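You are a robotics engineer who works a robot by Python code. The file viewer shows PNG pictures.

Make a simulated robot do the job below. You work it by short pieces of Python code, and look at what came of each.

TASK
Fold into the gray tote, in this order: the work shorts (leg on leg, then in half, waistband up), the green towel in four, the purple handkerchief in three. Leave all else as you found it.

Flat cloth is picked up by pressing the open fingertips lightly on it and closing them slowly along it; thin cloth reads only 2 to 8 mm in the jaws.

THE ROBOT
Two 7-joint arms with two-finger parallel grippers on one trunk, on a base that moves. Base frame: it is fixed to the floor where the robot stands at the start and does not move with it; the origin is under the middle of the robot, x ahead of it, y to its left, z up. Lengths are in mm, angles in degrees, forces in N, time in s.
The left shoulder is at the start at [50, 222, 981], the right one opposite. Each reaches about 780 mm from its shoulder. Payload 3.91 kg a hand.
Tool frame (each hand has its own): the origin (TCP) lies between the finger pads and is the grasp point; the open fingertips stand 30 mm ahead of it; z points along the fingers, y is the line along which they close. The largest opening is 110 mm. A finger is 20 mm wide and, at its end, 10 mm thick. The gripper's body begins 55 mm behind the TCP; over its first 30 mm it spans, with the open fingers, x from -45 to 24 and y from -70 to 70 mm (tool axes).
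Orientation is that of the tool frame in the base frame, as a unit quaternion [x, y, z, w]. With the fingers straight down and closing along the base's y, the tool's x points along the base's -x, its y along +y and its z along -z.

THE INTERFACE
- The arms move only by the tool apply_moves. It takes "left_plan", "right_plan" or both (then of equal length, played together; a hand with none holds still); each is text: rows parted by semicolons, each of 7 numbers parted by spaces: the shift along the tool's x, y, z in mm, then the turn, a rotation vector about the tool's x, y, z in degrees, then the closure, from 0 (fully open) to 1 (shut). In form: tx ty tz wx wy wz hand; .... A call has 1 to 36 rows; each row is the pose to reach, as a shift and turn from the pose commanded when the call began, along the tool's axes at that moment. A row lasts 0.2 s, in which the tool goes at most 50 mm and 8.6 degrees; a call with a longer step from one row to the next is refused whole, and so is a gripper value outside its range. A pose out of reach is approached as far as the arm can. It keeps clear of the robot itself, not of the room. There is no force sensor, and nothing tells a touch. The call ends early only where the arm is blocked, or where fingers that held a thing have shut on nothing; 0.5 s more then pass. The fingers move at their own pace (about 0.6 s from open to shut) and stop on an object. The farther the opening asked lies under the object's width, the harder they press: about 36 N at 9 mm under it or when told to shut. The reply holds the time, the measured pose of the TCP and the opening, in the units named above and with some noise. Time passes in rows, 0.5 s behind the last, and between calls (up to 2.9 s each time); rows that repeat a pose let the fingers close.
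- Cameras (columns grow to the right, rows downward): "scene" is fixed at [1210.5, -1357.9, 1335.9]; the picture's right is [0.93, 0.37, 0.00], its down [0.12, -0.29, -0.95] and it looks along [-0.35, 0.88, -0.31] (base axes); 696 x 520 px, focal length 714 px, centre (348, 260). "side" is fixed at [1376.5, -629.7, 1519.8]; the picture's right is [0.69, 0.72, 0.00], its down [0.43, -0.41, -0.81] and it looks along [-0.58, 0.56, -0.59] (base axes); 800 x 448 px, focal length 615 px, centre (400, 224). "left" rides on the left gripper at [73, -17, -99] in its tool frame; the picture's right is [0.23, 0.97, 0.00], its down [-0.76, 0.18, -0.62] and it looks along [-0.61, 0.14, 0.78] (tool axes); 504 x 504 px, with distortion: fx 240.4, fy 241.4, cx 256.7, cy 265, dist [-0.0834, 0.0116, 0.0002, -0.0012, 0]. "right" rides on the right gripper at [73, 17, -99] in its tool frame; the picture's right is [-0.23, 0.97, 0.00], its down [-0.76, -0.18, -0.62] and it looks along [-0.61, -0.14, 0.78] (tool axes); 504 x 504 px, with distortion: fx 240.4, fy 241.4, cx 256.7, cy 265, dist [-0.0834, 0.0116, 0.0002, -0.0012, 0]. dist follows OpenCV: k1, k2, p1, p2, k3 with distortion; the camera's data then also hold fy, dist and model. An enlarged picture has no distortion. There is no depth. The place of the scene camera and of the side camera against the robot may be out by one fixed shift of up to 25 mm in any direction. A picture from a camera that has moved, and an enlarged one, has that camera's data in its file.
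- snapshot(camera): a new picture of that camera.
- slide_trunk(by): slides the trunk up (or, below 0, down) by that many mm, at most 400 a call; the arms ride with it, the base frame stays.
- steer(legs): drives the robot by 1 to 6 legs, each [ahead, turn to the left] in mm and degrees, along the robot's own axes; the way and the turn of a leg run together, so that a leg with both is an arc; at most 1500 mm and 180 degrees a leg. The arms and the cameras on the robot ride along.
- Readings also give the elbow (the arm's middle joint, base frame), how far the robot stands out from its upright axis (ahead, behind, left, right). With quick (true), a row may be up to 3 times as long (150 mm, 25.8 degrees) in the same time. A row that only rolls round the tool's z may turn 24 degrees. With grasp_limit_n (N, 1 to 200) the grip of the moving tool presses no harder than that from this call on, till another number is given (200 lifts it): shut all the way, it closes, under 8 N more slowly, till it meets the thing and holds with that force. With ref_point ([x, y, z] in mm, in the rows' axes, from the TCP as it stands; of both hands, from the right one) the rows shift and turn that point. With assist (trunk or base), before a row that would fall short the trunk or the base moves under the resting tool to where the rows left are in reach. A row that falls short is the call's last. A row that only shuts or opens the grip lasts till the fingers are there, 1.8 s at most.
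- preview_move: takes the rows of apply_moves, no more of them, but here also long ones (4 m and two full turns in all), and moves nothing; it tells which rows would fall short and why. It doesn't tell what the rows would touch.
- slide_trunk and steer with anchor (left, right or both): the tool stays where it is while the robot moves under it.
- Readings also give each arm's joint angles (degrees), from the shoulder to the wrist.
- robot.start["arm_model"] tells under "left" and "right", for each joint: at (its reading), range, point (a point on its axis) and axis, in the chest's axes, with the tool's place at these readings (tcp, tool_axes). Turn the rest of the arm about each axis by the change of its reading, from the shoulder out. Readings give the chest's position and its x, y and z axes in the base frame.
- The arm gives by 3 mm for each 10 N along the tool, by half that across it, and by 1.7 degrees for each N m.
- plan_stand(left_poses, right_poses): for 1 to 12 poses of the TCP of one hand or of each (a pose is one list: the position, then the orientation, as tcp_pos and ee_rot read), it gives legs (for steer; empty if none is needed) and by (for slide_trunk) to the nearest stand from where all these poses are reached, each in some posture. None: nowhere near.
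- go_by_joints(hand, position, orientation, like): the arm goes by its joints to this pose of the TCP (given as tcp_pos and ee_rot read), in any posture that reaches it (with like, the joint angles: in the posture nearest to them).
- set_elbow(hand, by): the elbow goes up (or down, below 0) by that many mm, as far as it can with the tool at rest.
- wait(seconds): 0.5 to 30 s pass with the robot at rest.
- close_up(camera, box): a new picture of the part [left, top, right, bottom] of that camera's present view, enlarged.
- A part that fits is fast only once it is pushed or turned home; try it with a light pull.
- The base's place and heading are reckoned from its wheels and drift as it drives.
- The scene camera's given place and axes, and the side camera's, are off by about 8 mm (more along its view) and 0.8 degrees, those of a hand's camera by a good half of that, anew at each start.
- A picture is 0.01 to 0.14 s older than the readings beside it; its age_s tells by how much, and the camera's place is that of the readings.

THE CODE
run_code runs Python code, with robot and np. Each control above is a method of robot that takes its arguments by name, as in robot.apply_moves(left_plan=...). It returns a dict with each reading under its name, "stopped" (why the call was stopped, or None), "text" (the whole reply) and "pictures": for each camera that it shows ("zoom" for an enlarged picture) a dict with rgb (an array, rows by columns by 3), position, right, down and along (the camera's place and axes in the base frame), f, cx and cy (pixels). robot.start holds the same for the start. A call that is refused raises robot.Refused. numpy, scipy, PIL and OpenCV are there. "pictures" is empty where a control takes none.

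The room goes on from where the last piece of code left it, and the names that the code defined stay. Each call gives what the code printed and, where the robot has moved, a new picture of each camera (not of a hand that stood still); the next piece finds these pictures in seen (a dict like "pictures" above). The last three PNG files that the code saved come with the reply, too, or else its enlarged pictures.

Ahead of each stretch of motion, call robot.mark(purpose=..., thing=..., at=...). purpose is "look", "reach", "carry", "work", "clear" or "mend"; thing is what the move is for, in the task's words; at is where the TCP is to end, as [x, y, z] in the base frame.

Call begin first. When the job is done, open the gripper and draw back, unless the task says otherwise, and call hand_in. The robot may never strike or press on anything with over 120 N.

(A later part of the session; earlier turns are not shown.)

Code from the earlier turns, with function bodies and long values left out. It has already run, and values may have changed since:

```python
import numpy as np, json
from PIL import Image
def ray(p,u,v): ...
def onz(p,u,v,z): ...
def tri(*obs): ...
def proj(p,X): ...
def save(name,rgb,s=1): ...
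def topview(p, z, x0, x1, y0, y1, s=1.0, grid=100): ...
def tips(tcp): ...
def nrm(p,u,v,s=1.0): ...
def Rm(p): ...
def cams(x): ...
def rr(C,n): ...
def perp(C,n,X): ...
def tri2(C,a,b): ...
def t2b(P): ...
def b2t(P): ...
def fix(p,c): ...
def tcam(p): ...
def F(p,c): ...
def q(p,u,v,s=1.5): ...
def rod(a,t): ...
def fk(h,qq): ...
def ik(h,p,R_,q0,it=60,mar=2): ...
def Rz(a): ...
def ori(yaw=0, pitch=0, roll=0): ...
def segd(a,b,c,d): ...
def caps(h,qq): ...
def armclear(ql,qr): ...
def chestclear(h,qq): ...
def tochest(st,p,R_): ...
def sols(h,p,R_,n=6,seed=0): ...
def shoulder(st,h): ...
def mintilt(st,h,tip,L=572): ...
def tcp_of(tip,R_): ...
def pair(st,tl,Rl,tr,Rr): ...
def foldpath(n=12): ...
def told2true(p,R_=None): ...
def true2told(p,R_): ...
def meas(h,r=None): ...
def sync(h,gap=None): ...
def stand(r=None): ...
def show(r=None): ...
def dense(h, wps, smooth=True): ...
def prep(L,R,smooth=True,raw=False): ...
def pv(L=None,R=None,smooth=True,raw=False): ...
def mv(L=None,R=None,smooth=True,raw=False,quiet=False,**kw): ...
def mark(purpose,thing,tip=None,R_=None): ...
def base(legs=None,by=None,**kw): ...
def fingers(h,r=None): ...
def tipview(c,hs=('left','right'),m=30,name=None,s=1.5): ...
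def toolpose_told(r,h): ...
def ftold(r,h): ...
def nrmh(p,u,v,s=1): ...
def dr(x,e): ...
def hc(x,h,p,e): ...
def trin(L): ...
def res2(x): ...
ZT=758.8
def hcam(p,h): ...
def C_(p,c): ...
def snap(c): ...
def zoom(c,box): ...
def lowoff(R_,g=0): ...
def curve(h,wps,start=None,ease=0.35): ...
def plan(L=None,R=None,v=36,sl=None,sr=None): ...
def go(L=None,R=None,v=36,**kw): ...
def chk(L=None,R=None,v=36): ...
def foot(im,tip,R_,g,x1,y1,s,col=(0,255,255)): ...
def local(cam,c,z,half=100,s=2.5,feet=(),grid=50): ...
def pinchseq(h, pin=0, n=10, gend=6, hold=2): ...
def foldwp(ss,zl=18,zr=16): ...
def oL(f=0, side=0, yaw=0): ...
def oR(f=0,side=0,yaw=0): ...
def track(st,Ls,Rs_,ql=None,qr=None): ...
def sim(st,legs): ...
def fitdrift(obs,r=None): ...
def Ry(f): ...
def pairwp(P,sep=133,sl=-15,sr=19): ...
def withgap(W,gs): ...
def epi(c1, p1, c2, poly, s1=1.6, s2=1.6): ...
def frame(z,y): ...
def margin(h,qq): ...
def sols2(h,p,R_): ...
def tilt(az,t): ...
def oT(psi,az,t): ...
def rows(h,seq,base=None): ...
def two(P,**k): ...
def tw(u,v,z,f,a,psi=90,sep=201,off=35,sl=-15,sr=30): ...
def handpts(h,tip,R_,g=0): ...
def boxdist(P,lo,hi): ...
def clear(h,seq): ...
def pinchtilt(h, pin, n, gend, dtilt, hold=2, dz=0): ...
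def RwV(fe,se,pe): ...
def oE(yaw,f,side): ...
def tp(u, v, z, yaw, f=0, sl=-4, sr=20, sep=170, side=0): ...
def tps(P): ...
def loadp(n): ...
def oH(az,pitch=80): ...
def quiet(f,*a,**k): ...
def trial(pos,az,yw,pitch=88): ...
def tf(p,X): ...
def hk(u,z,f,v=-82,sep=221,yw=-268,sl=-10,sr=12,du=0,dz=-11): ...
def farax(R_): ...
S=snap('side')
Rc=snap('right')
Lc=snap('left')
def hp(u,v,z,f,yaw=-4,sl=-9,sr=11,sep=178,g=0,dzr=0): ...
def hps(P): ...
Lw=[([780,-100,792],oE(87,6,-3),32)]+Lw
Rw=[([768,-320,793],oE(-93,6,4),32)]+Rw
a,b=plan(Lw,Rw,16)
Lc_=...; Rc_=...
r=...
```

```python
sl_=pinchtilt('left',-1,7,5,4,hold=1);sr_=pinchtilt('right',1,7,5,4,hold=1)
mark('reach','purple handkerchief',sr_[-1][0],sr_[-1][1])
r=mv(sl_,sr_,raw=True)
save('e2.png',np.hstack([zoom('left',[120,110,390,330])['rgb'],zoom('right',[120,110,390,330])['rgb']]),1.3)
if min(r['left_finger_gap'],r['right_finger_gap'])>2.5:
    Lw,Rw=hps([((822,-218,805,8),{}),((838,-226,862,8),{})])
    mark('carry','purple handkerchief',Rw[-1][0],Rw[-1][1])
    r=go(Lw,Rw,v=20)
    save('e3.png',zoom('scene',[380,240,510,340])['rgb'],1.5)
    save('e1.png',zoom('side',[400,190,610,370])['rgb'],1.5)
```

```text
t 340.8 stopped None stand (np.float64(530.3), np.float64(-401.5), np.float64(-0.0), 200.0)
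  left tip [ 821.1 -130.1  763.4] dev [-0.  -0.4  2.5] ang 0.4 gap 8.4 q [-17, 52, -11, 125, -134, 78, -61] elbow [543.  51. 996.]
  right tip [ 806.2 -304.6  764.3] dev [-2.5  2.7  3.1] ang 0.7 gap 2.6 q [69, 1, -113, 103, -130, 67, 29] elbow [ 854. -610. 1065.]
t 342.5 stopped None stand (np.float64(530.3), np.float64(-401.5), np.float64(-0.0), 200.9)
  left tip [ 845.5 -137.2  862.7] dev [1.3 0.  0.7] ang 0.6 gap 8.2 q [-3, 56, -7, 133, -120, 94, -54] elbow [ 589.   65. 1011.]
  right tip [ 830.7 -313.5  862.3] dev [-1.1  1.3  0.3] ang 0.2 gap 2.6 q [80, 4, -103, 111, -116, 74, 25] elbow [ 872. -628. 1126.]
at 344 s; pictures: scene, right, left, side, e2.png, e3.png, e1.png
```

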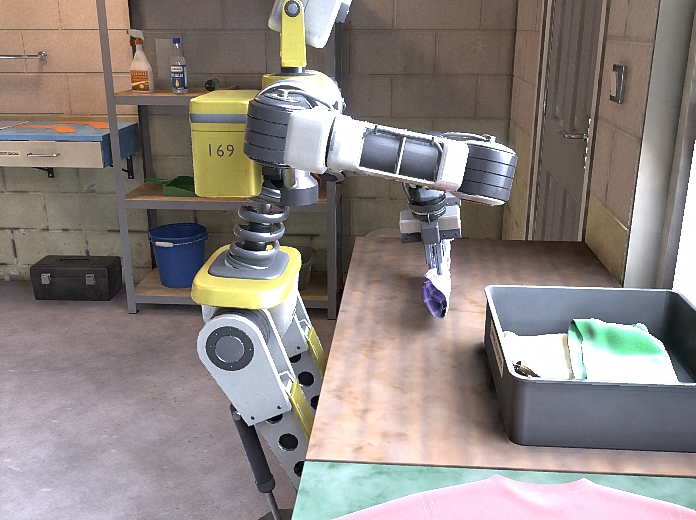

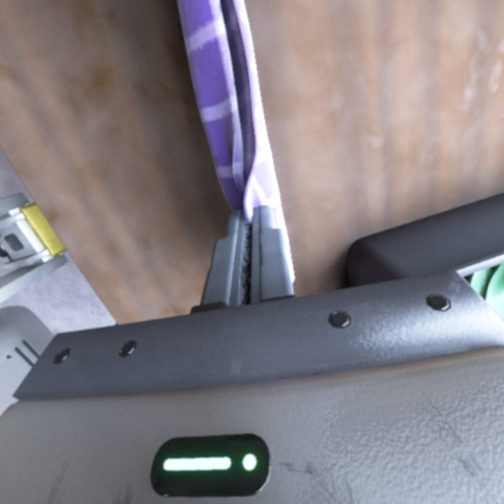

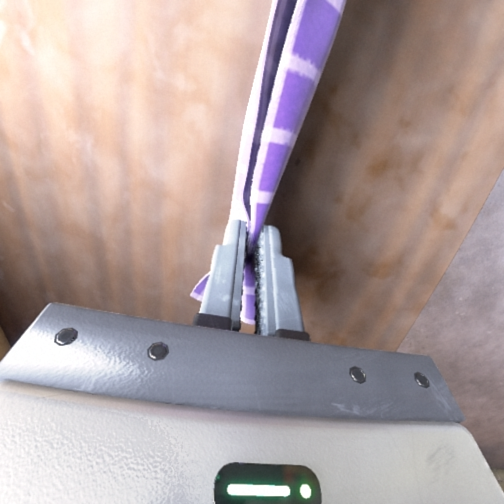

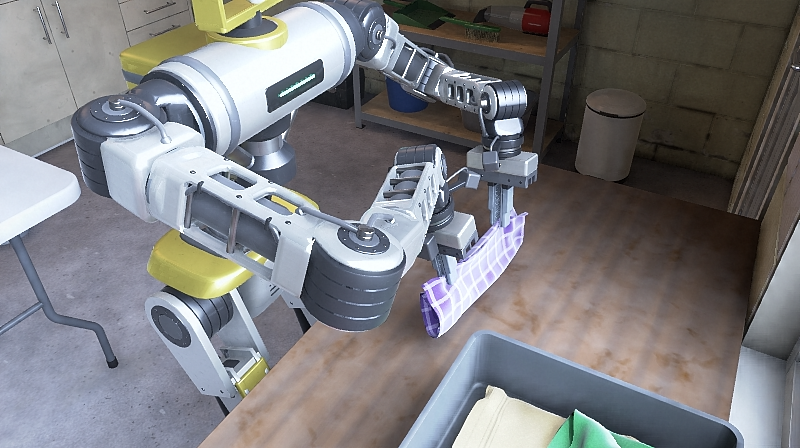

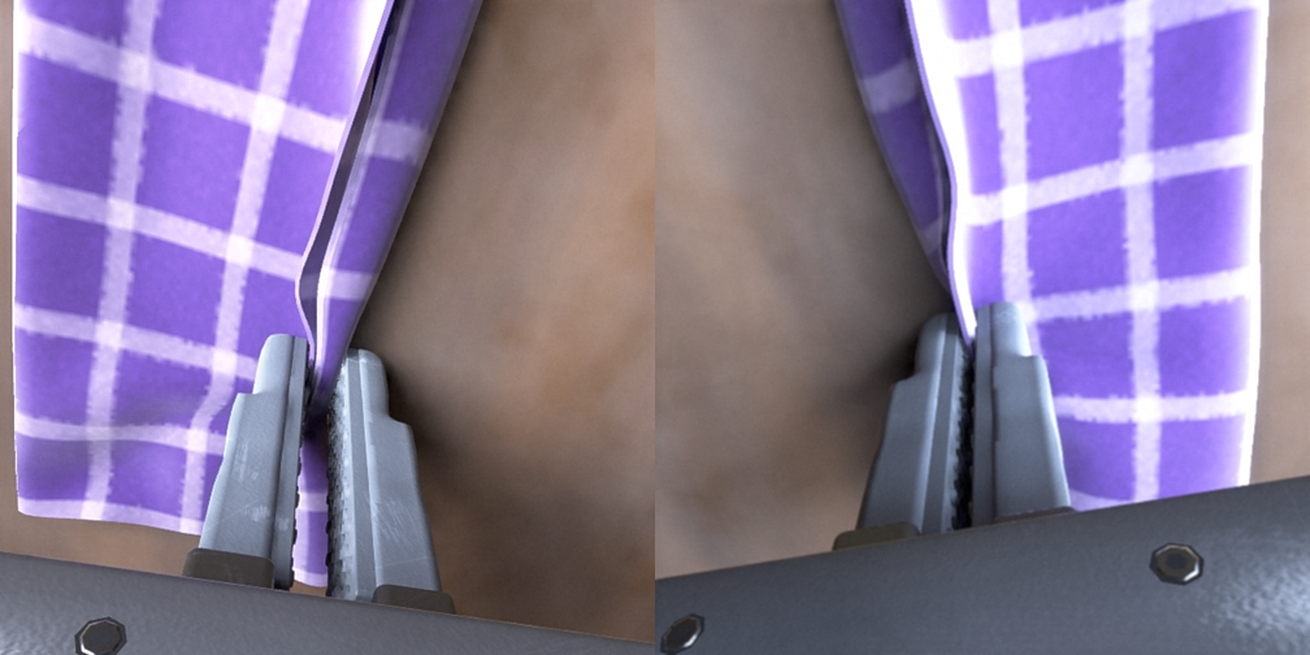

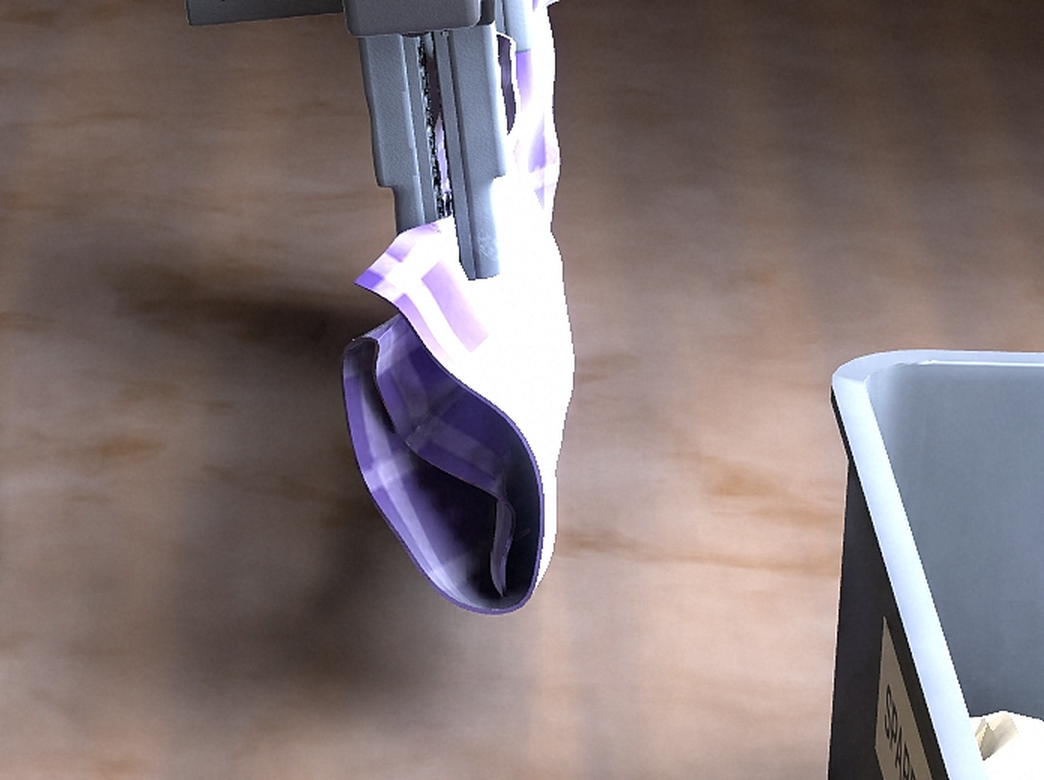

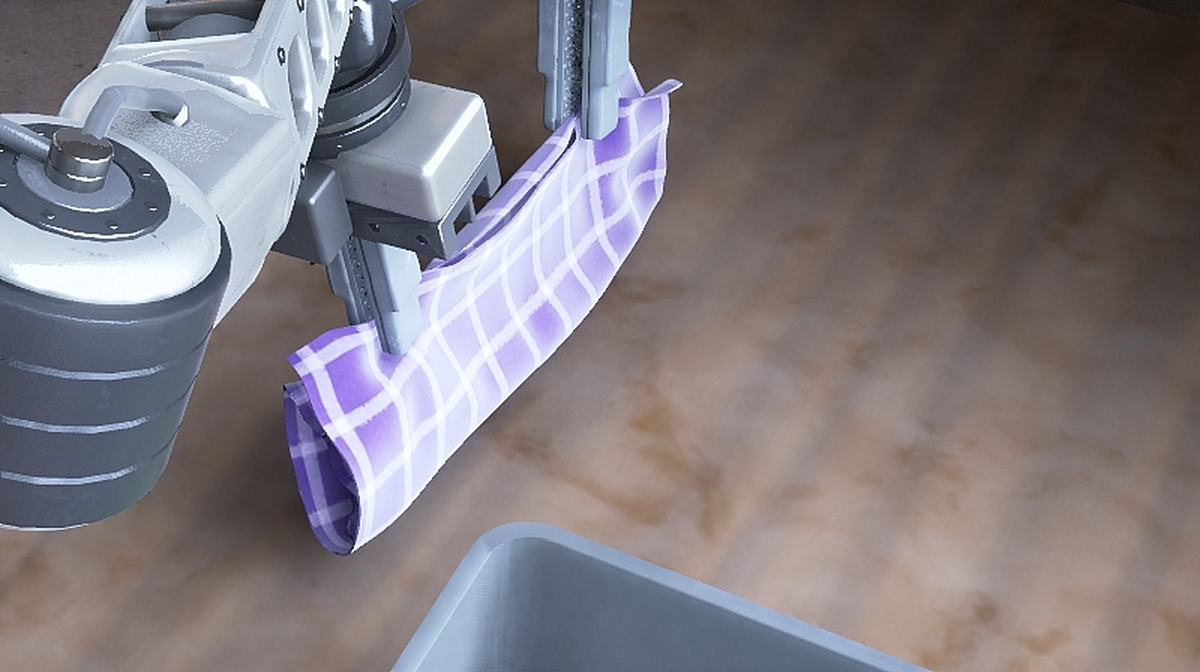

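```python
Lw,Rw=hps([((880,-270,950,10),{}),((960,-370,985,13),dict(sl=-10,sr=10)),((1070,-500,980,19),dict(yaw=-5,sl=-12,sr=9)),((1145,-562,935,25),dict(yaw=-6,sl=-15,sr=7))])
a,b=plan(Lw,Rw,34);print(len(a),clear('left',a),clear('right',b),[round(np.linalg.norm(x[0]-y[0])) for x,y in zip(a,b)]);print([y[0].round().tolist() for y in b[:7]])
r=pv(a,b,raw=True)
if 'short' not in r['text']:
    mark('carry','purple handkerchief',Rw[-1][0],Rw[-1][1])
    r=mv(a,b,raw=True)
    Rc=snap('right');Lc=snap('left')
    save('e1.png',np.hstack([topview(Lc,808,960,1260,-760,-390,1.8,50),topview(Rc,808,960,1260,-760,-390,1.8,50)]))
    HS=zoom('scene',[545,260,696,390]);save('e3.png',HS['rgb'],1.5)
```

```text
16 (np.float64(72.4), np.float64(880.1)) (np.float64(85.4), np.float64(879.6)) [178, 178, 178, 177, 177, 177, 176, 176, 176, 176, 177, 177, 177, 178, 178, 178]
[[838.0, -321.0, 883.0], [847.0, -329.0, 906.0], [858.0, -341.0, 930.0], [875.0, -360.0, 951.0], [895.0, -384.0, 965.0], [916.0, -411.0, 976.0], [939.0, -441.0, 984.0]]
left max step [38.7  2.1] rows 16
right max step [38.3  2. ] rows 16
every row is in reach
t 347.4 stopped None stand (np.float64(530.3), np.float64(-401.5), np.float64(-0.0), 199.5)
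  left tip [1155.7 -473.   936.5] dev [1.4 0.5 1.5] ang 0.1 gap 8.2 q [72, -2, -63, 51, -126, 70, -52] elbow [ 864. -210. 1096.]
  right tip [1134.3 -649.6  933.9] dev [-1.4  0.9 -1.1] ang 0.1 gap 2.6 q [87, 46, -95, 83, -105, 60, -44] elbow [ 800. -824. 1167.]
at 348 s; pictures: scene, right, left, side, e1.png, e3.png
```

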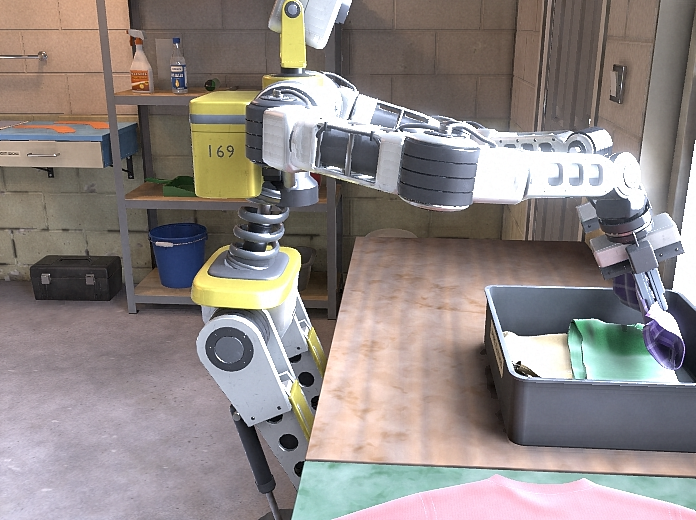

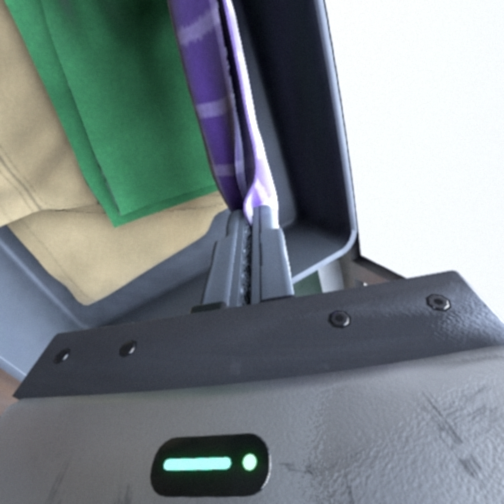

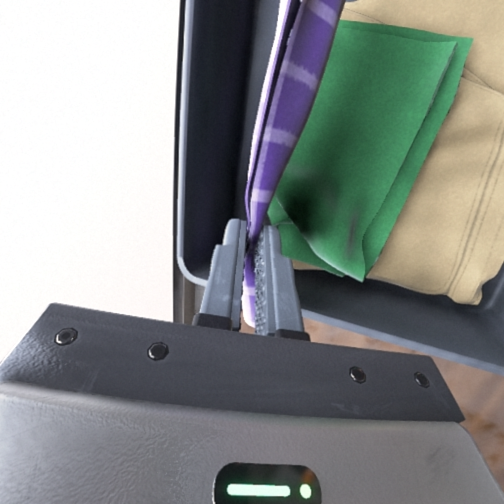

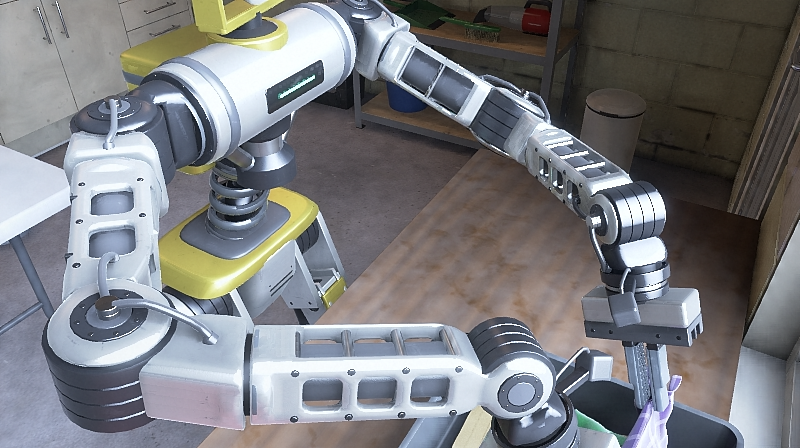

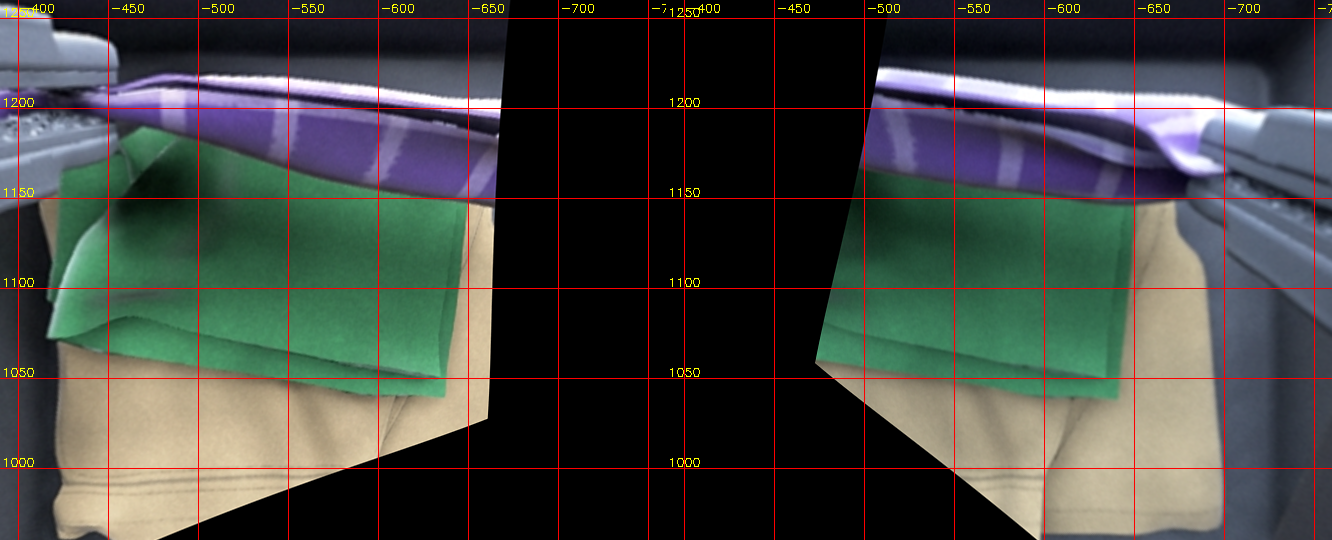

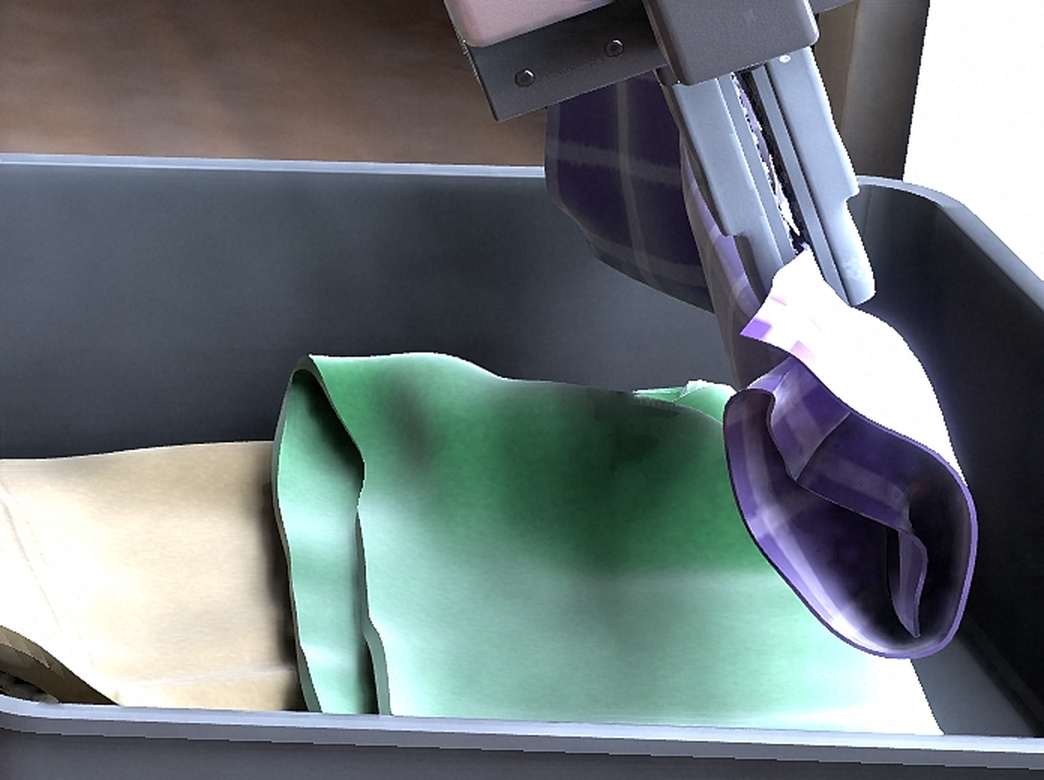

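```python
print(tri((Lc,457,43),(Rc,111,213)),tri(q(HS,312,357,1.5),(Lc,363,281)))
Lw,Rw=hps([((1156,-565,890,26),dict(yaw=-6,sl=-14,sr=8,dzr=-10)),((1137,-565,860,29),dict(yaw=-6,sl=-10,sr=11,dzr=-16)),((1106,-565,836,33),dict(yaw=-6,sl=-4,sr=16,dzr=-20,sep=177))])
a,b=plan(Lw,Rw,16);print(len(a),clear('left',a),clear('right',b),[round(np.linalg.norm(x[0]-y[0])) for x,y in zip(a,b)])
r=pv(a,b,raw=True)
if 'short' not in r['text'] and clear('left',a)[0]>8:
    mark('carry','purple handkerchief',Rw[-1][0],Rw[-1][1])
    r=mv(a,b,raw=True)
    Rc=snap('right');Lc=snap('left')
    with np.errstate(all='ignore'): save('e1.png',np.hstack([topview(Lc,818,1000,1240,-760,-390,1.8,50),topview(Rc,806,1000,1240,-760,-390,1.8,50)]))
    HS=zoom('scene',[545,280,696,400]);save('e3.png',HS['rgb'],1.5)
```

```text
(array([1050. , -626.1,  823.3]), [3.1, 3.1]) (array([1074.5, -421.7,  819.4]), [1.4, 1.4])
10 (np.float64(12.9), np.float64(830.0)) (np.float64(33.9), np.float64(808.2)) [178, 178, 178, 178, 178, 178, 178, 178, 178, 178]
left max step [15.1  2.3] rows 10
right max step [17.2  2.2] rows 10
every row is in reach
t 350.5 stopped None stand (np.float64(530.3), np.float64(-401.5), np.float64(-0.0), 200.2)
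  left tip [1117.3 -476.5  837.6] dev [2.  0.5 1.6] ang 0.2 gap 7.9 q [61, -2, -76, 62, -148, 66, -31] elbow [ 842. -207. 1042.]
  right tip [1094.9 -651.8  814.9] dev [-1.8  1.2 -1.1] ang 0.2 gap 2.6 q [69, 53, -96, 89, -122, 34, -37] elbow [ 758. -852. 1110.]
at 351 s; pictures: scene, right, left, side, e1.png, e3.png
```

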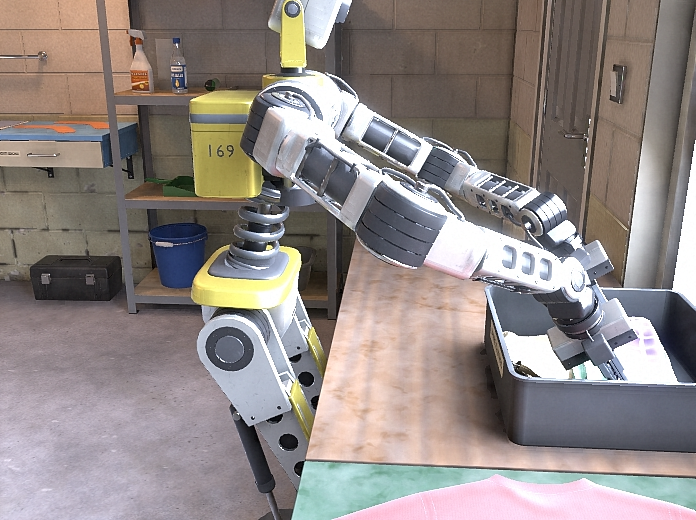

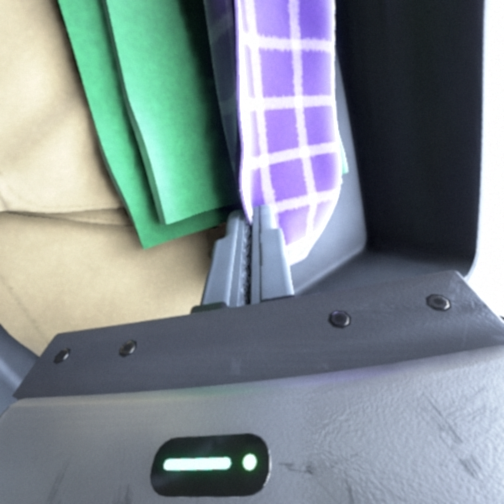

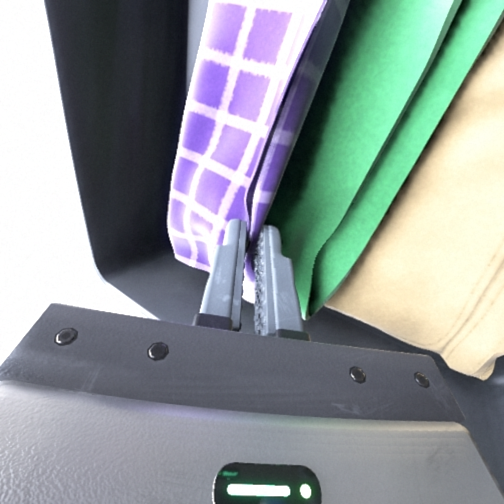

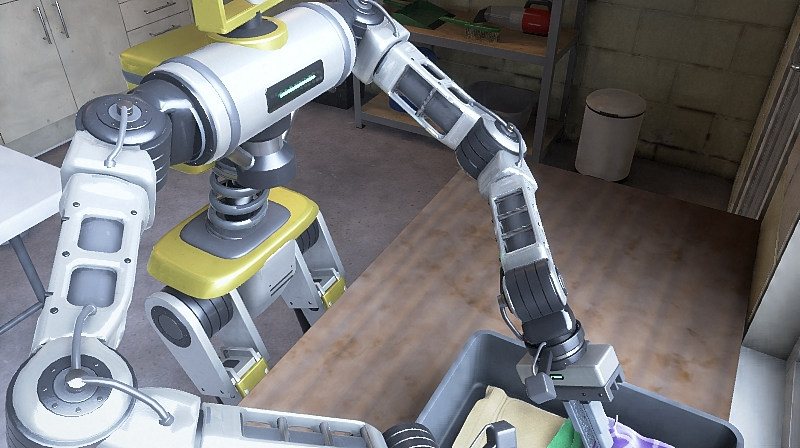

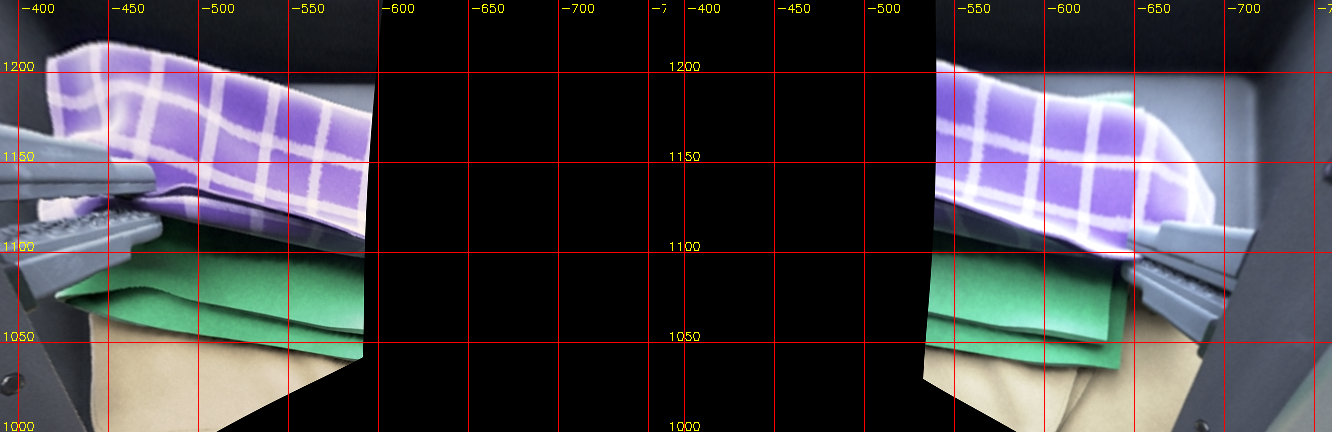

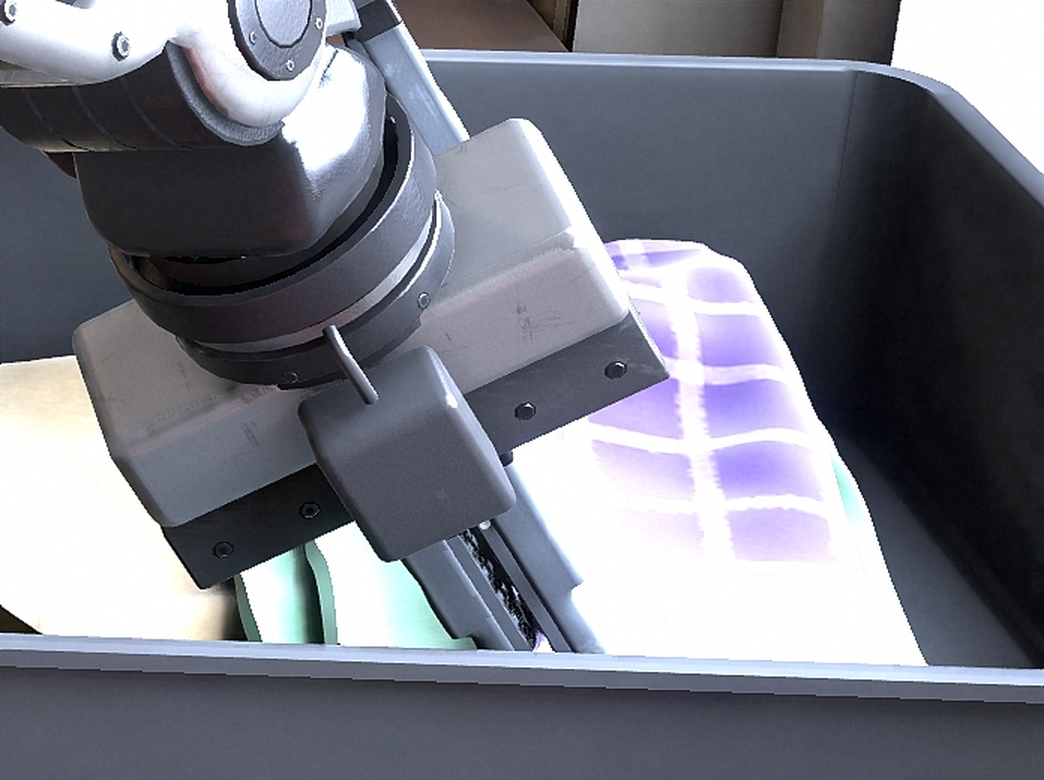

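```python
Lw,Rw=hps([((1096,-565,836,33),dict(yaw=-6,sl=-4,sr=16,dzr=-20,sep=177))])
a,b=plan(Lw,Rw,6)
Lw2,Rw2=hps([((1091,-566,839,29),dict(yaw=-6,sl=-4,sr=16,dzr=-20,sep=177,g=20)),((1074,-566,838,20),dict(yaw=-6,sl=-4,sr=15,dzr=-21,sep=177,g=24)),((1055,-566,838,14),dict(yaw=-6,sl=-4,sr=14,dzr=-21,sep=177,g=26))])
a2,b2=plan(Lw2,Rw2,14,a[-1],b[-1])
Lw3,Rw3=hps([((1050,-566,875,12),dict(yaw=-5,sl=-6,sr=13,dzr=-14,sep=182,g=36)),((1060,-566,960,14),dict(yaw=-3,sl=-10,sr=10,sep=215,g=60))])
a3,b3=plan(Lw3,Rw3,30,a2[-1],b2[-1])
A=a+a2+a3;B=b+b2+b3
print(clear('left',A),clear('right',B))
r=pv(A,B,raw=True)
if 'short' not in r['text'] and clear('left',A)[0]>8:
    mark('clear','purple handkerchief',Rw3[-1][0],Rw3[-1][1])
    r=mv(A,B,raw=True)
    Rc=snap('right');Lc=snap('left')
    with np.errstate(all='ignore'): save('e1.png',np.hstack([topview(Lc,815,930,1260,-760,-390,1.8,50),topview(Rc,810,930,1260,-760,-390,1.8,50)]))
    HS=zoom('scene',[545,280,696,400]);save('e3.png',HS['rgb'],1.5)
```

```text
(np.float64(14.7), np.float64(828.7)) (np.float64(32.8), np.float64(806.8))
left max step [29.7  2.8] rows 15
right max step [34.7  2.8] rows 15
every row is in reach
t 354.2 stopped None stand (np.float64(530.3), np.float64(-401.5), np.float64(-0.0), 199.7)
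  left tip [1067.8 -457.6  961.3] dev [2.1 1.  1.3] ang 0.4 gap 60.0 q [71, 3, -62, 72, -124, 92, -35] elbow [ 864. -184. 1091.]
  right tip [1052.9 -673.1  958.7] dev [-1.4  0.3 -1.3] ang 0.4 gap 60.2 q [90, 58, -92, 94, -91, 71, -52] elbow [ 756. -865. 1179.]
at 354 s; pictures: scene, right, left, side, e1.png, e3.png
```

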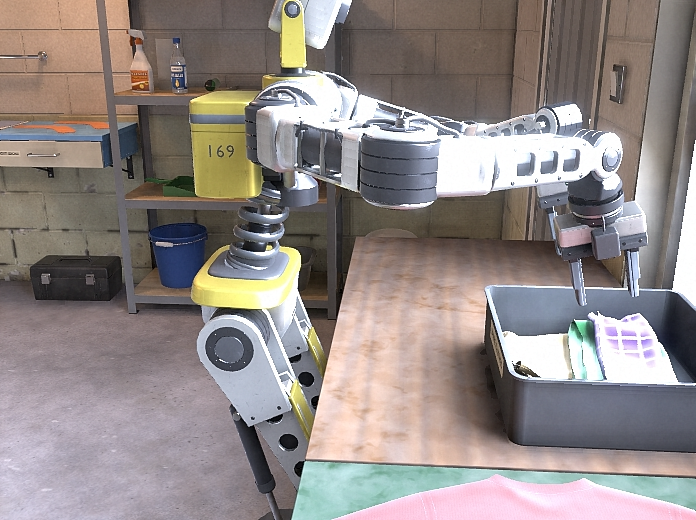

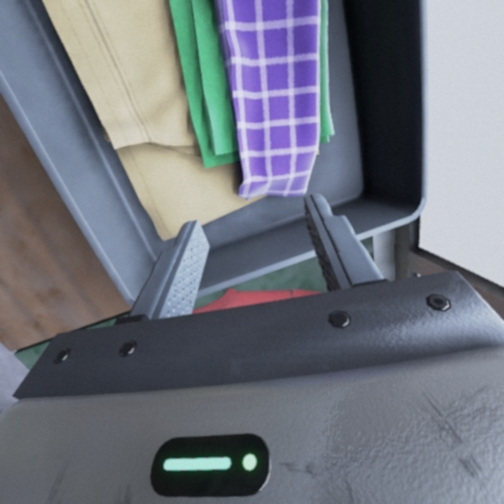

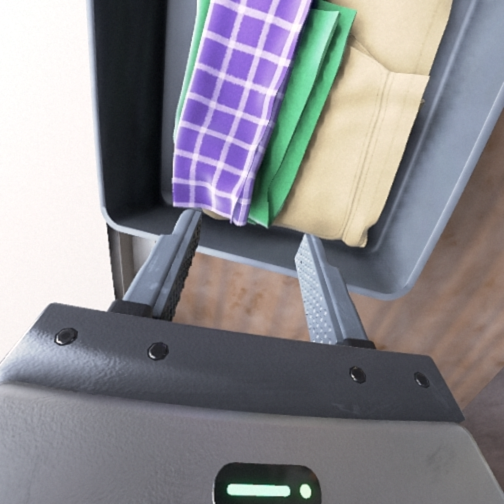

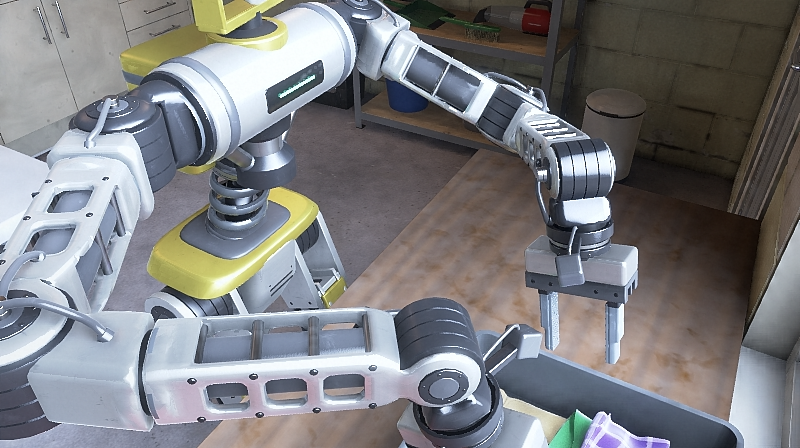

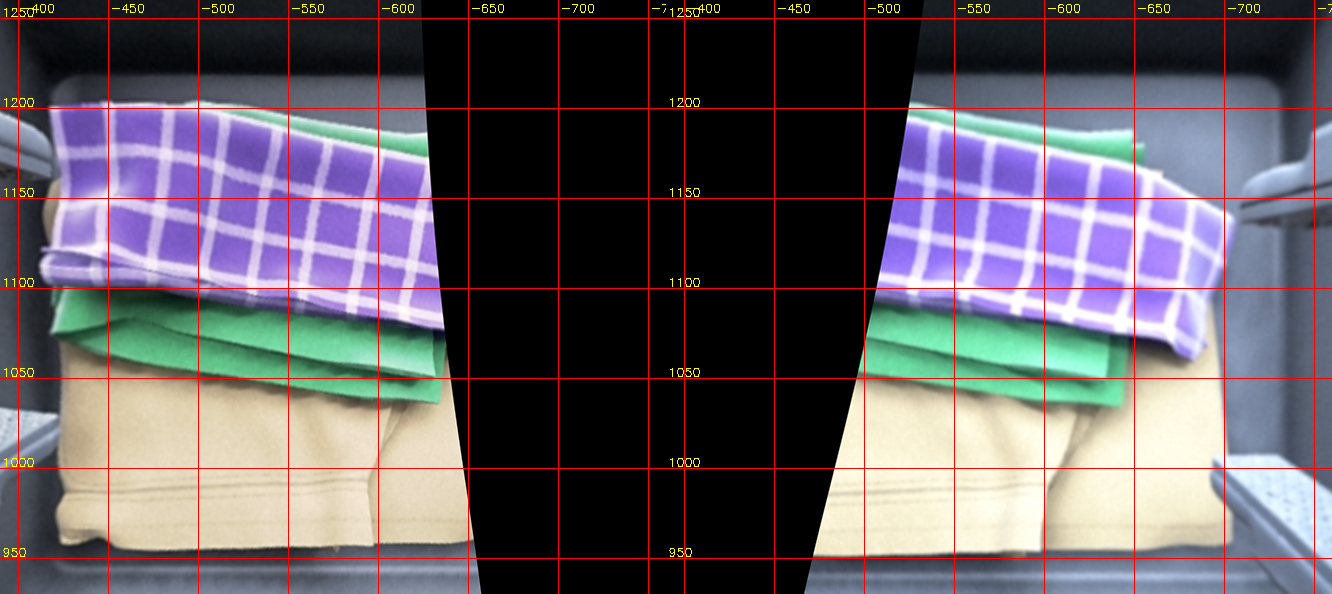

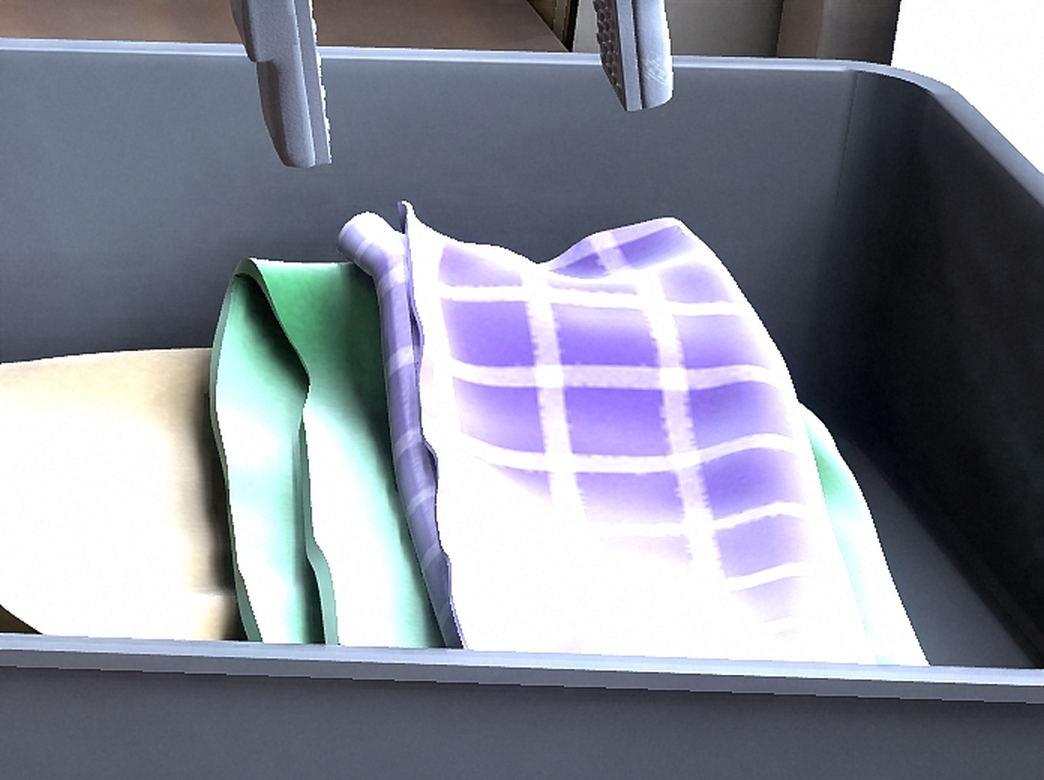

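```python
save('e1.png',np.hstack([zoom('right',[170,50,370,250])['rgb'],zoom('left',[140,80,330,270])['rgb']]),1.4)
S0_=np.array(Image.open('pics/000_scene.png').convert('RGB'));Sn=snap('scene')['rgb']
save('e2.png',np.hstack([S0_,Sn]),1)
```

```text
at 354 s; pictures: e1.png, e2.png
```

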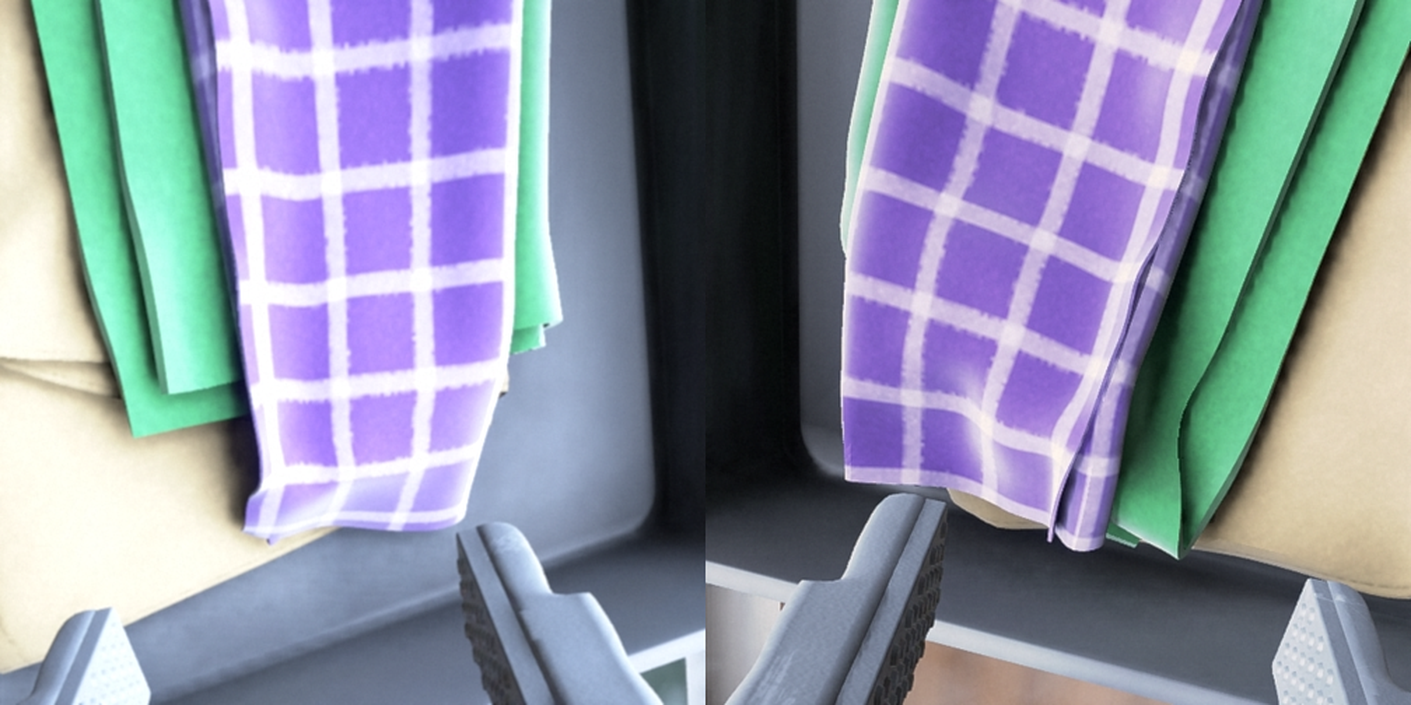

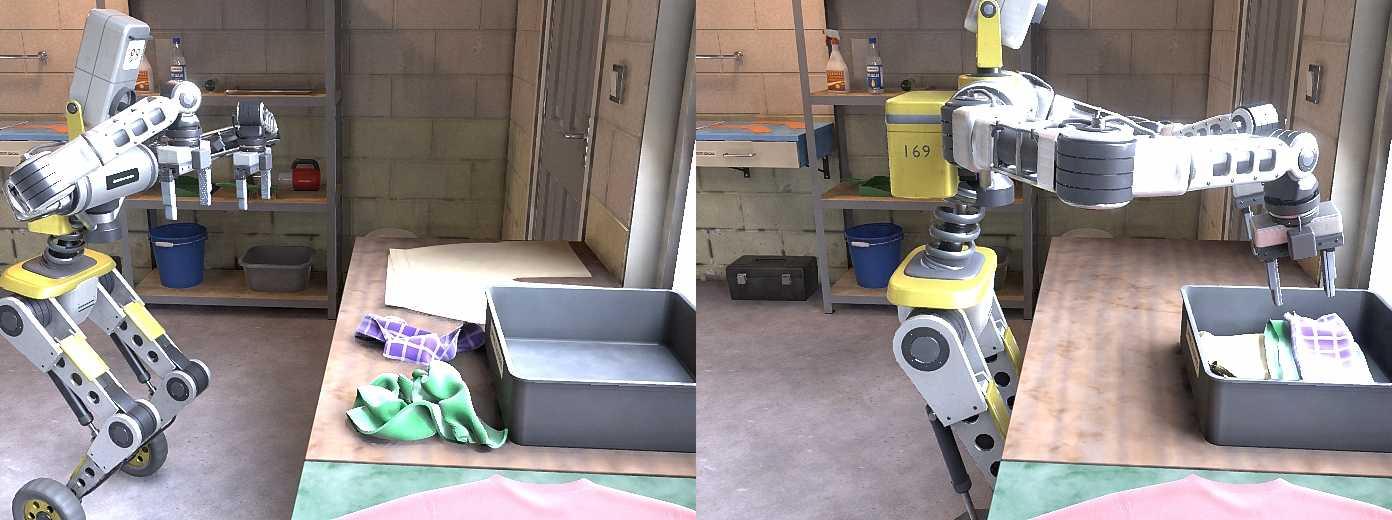

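```python
Lw=[([980,-390,1005],oE(89,9,-7),90),([850,-270,1020],oE(90,2,-3),110)]
Rw=[([970,-665,1005],oE(-91,9,7),90),([840,-630,1020],oE(-90,0,3),110)]
a,b=plan(Lw,Rw,36);print(clear('left',a),clear('right',b))
r=pv(a,b,raw=True)
if 'short' not in r['text']:
    mark('clear','gray tote',Rw[-1][0],Rw[-1][1])
    r=mv(a,b,raw=True)
    save('e3.png',zoom('scene',[470,270,696,450])['rgb'],1.4)
```

```text
(np.float64(96.2), np.float64(960.4)) (np.float64(114.7), np.float64(959.9))
left max step [38.7  2. ] rows 9
right max step [30.2  2.4] rows 9
every row is in reach
t 356.5 stopped None stand (np.float64(530.3), np.float64(-401.5), np.float64(-0.0), 201.0)
  left tip [ 850.7 -270.  1020.6] dev [0.7 0.  0.6] ang 0.2 gap 109.9 q [84, 45, -70, 131, -85, 102, -4] elbow [ 803.   17. 1164.]
  right tip [ 838.4 -629.3 1018.8] dev [-1.6  0.7 -1.2] ang 0.3 gap 109.9 q [102, 69, -89, 134, -78, 92, -24] elbow [ 703. -895. 1208.]
at 356 s; pictures: scene, right, left, side, e3.png
```

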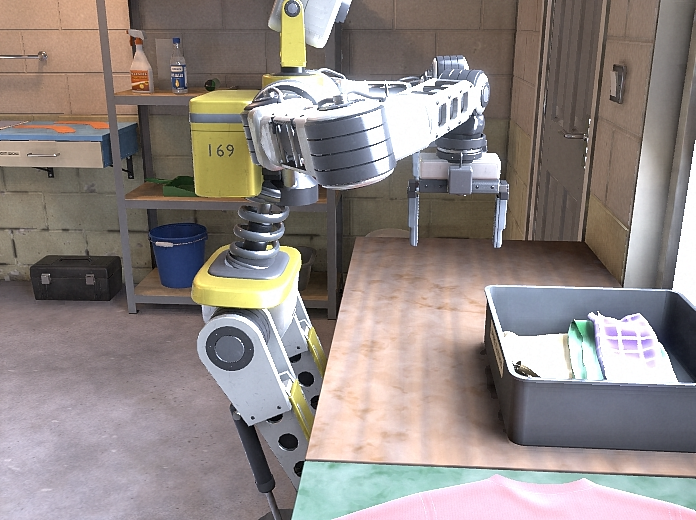

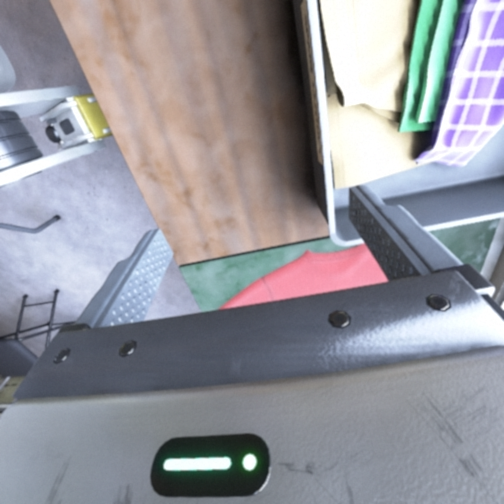

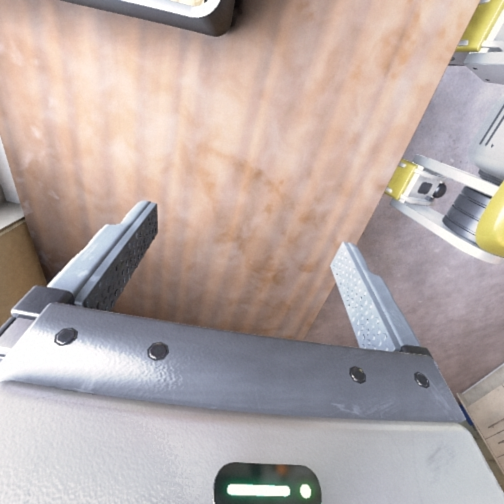

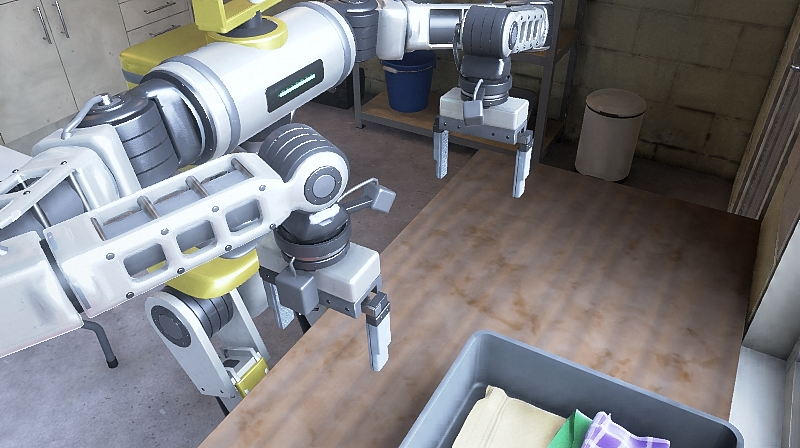

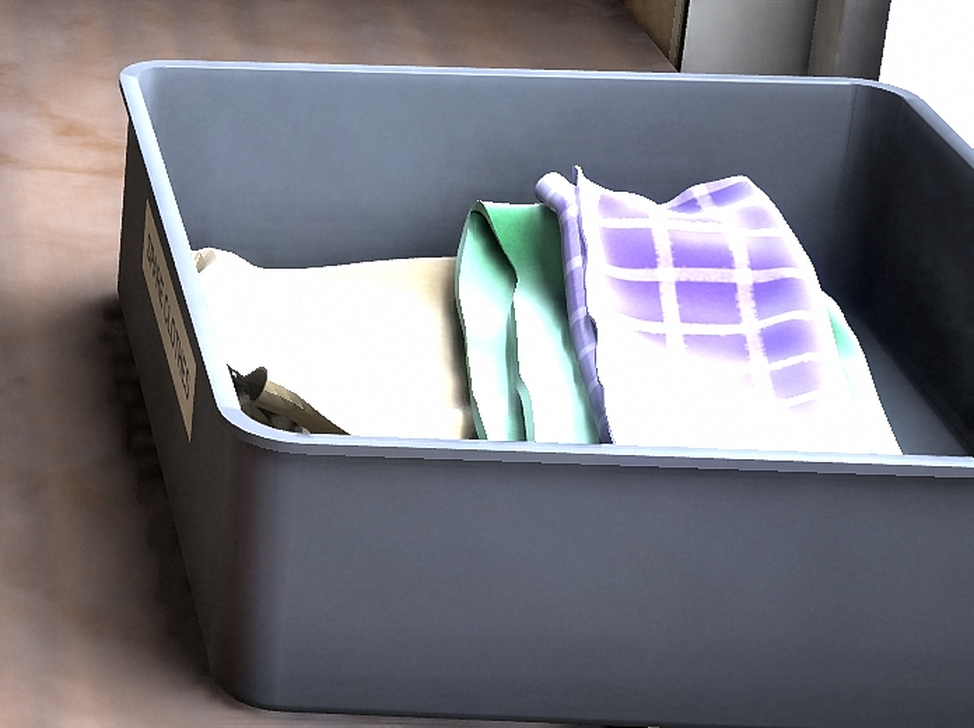

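Request:
hand_in()

```text
Handed in.
```

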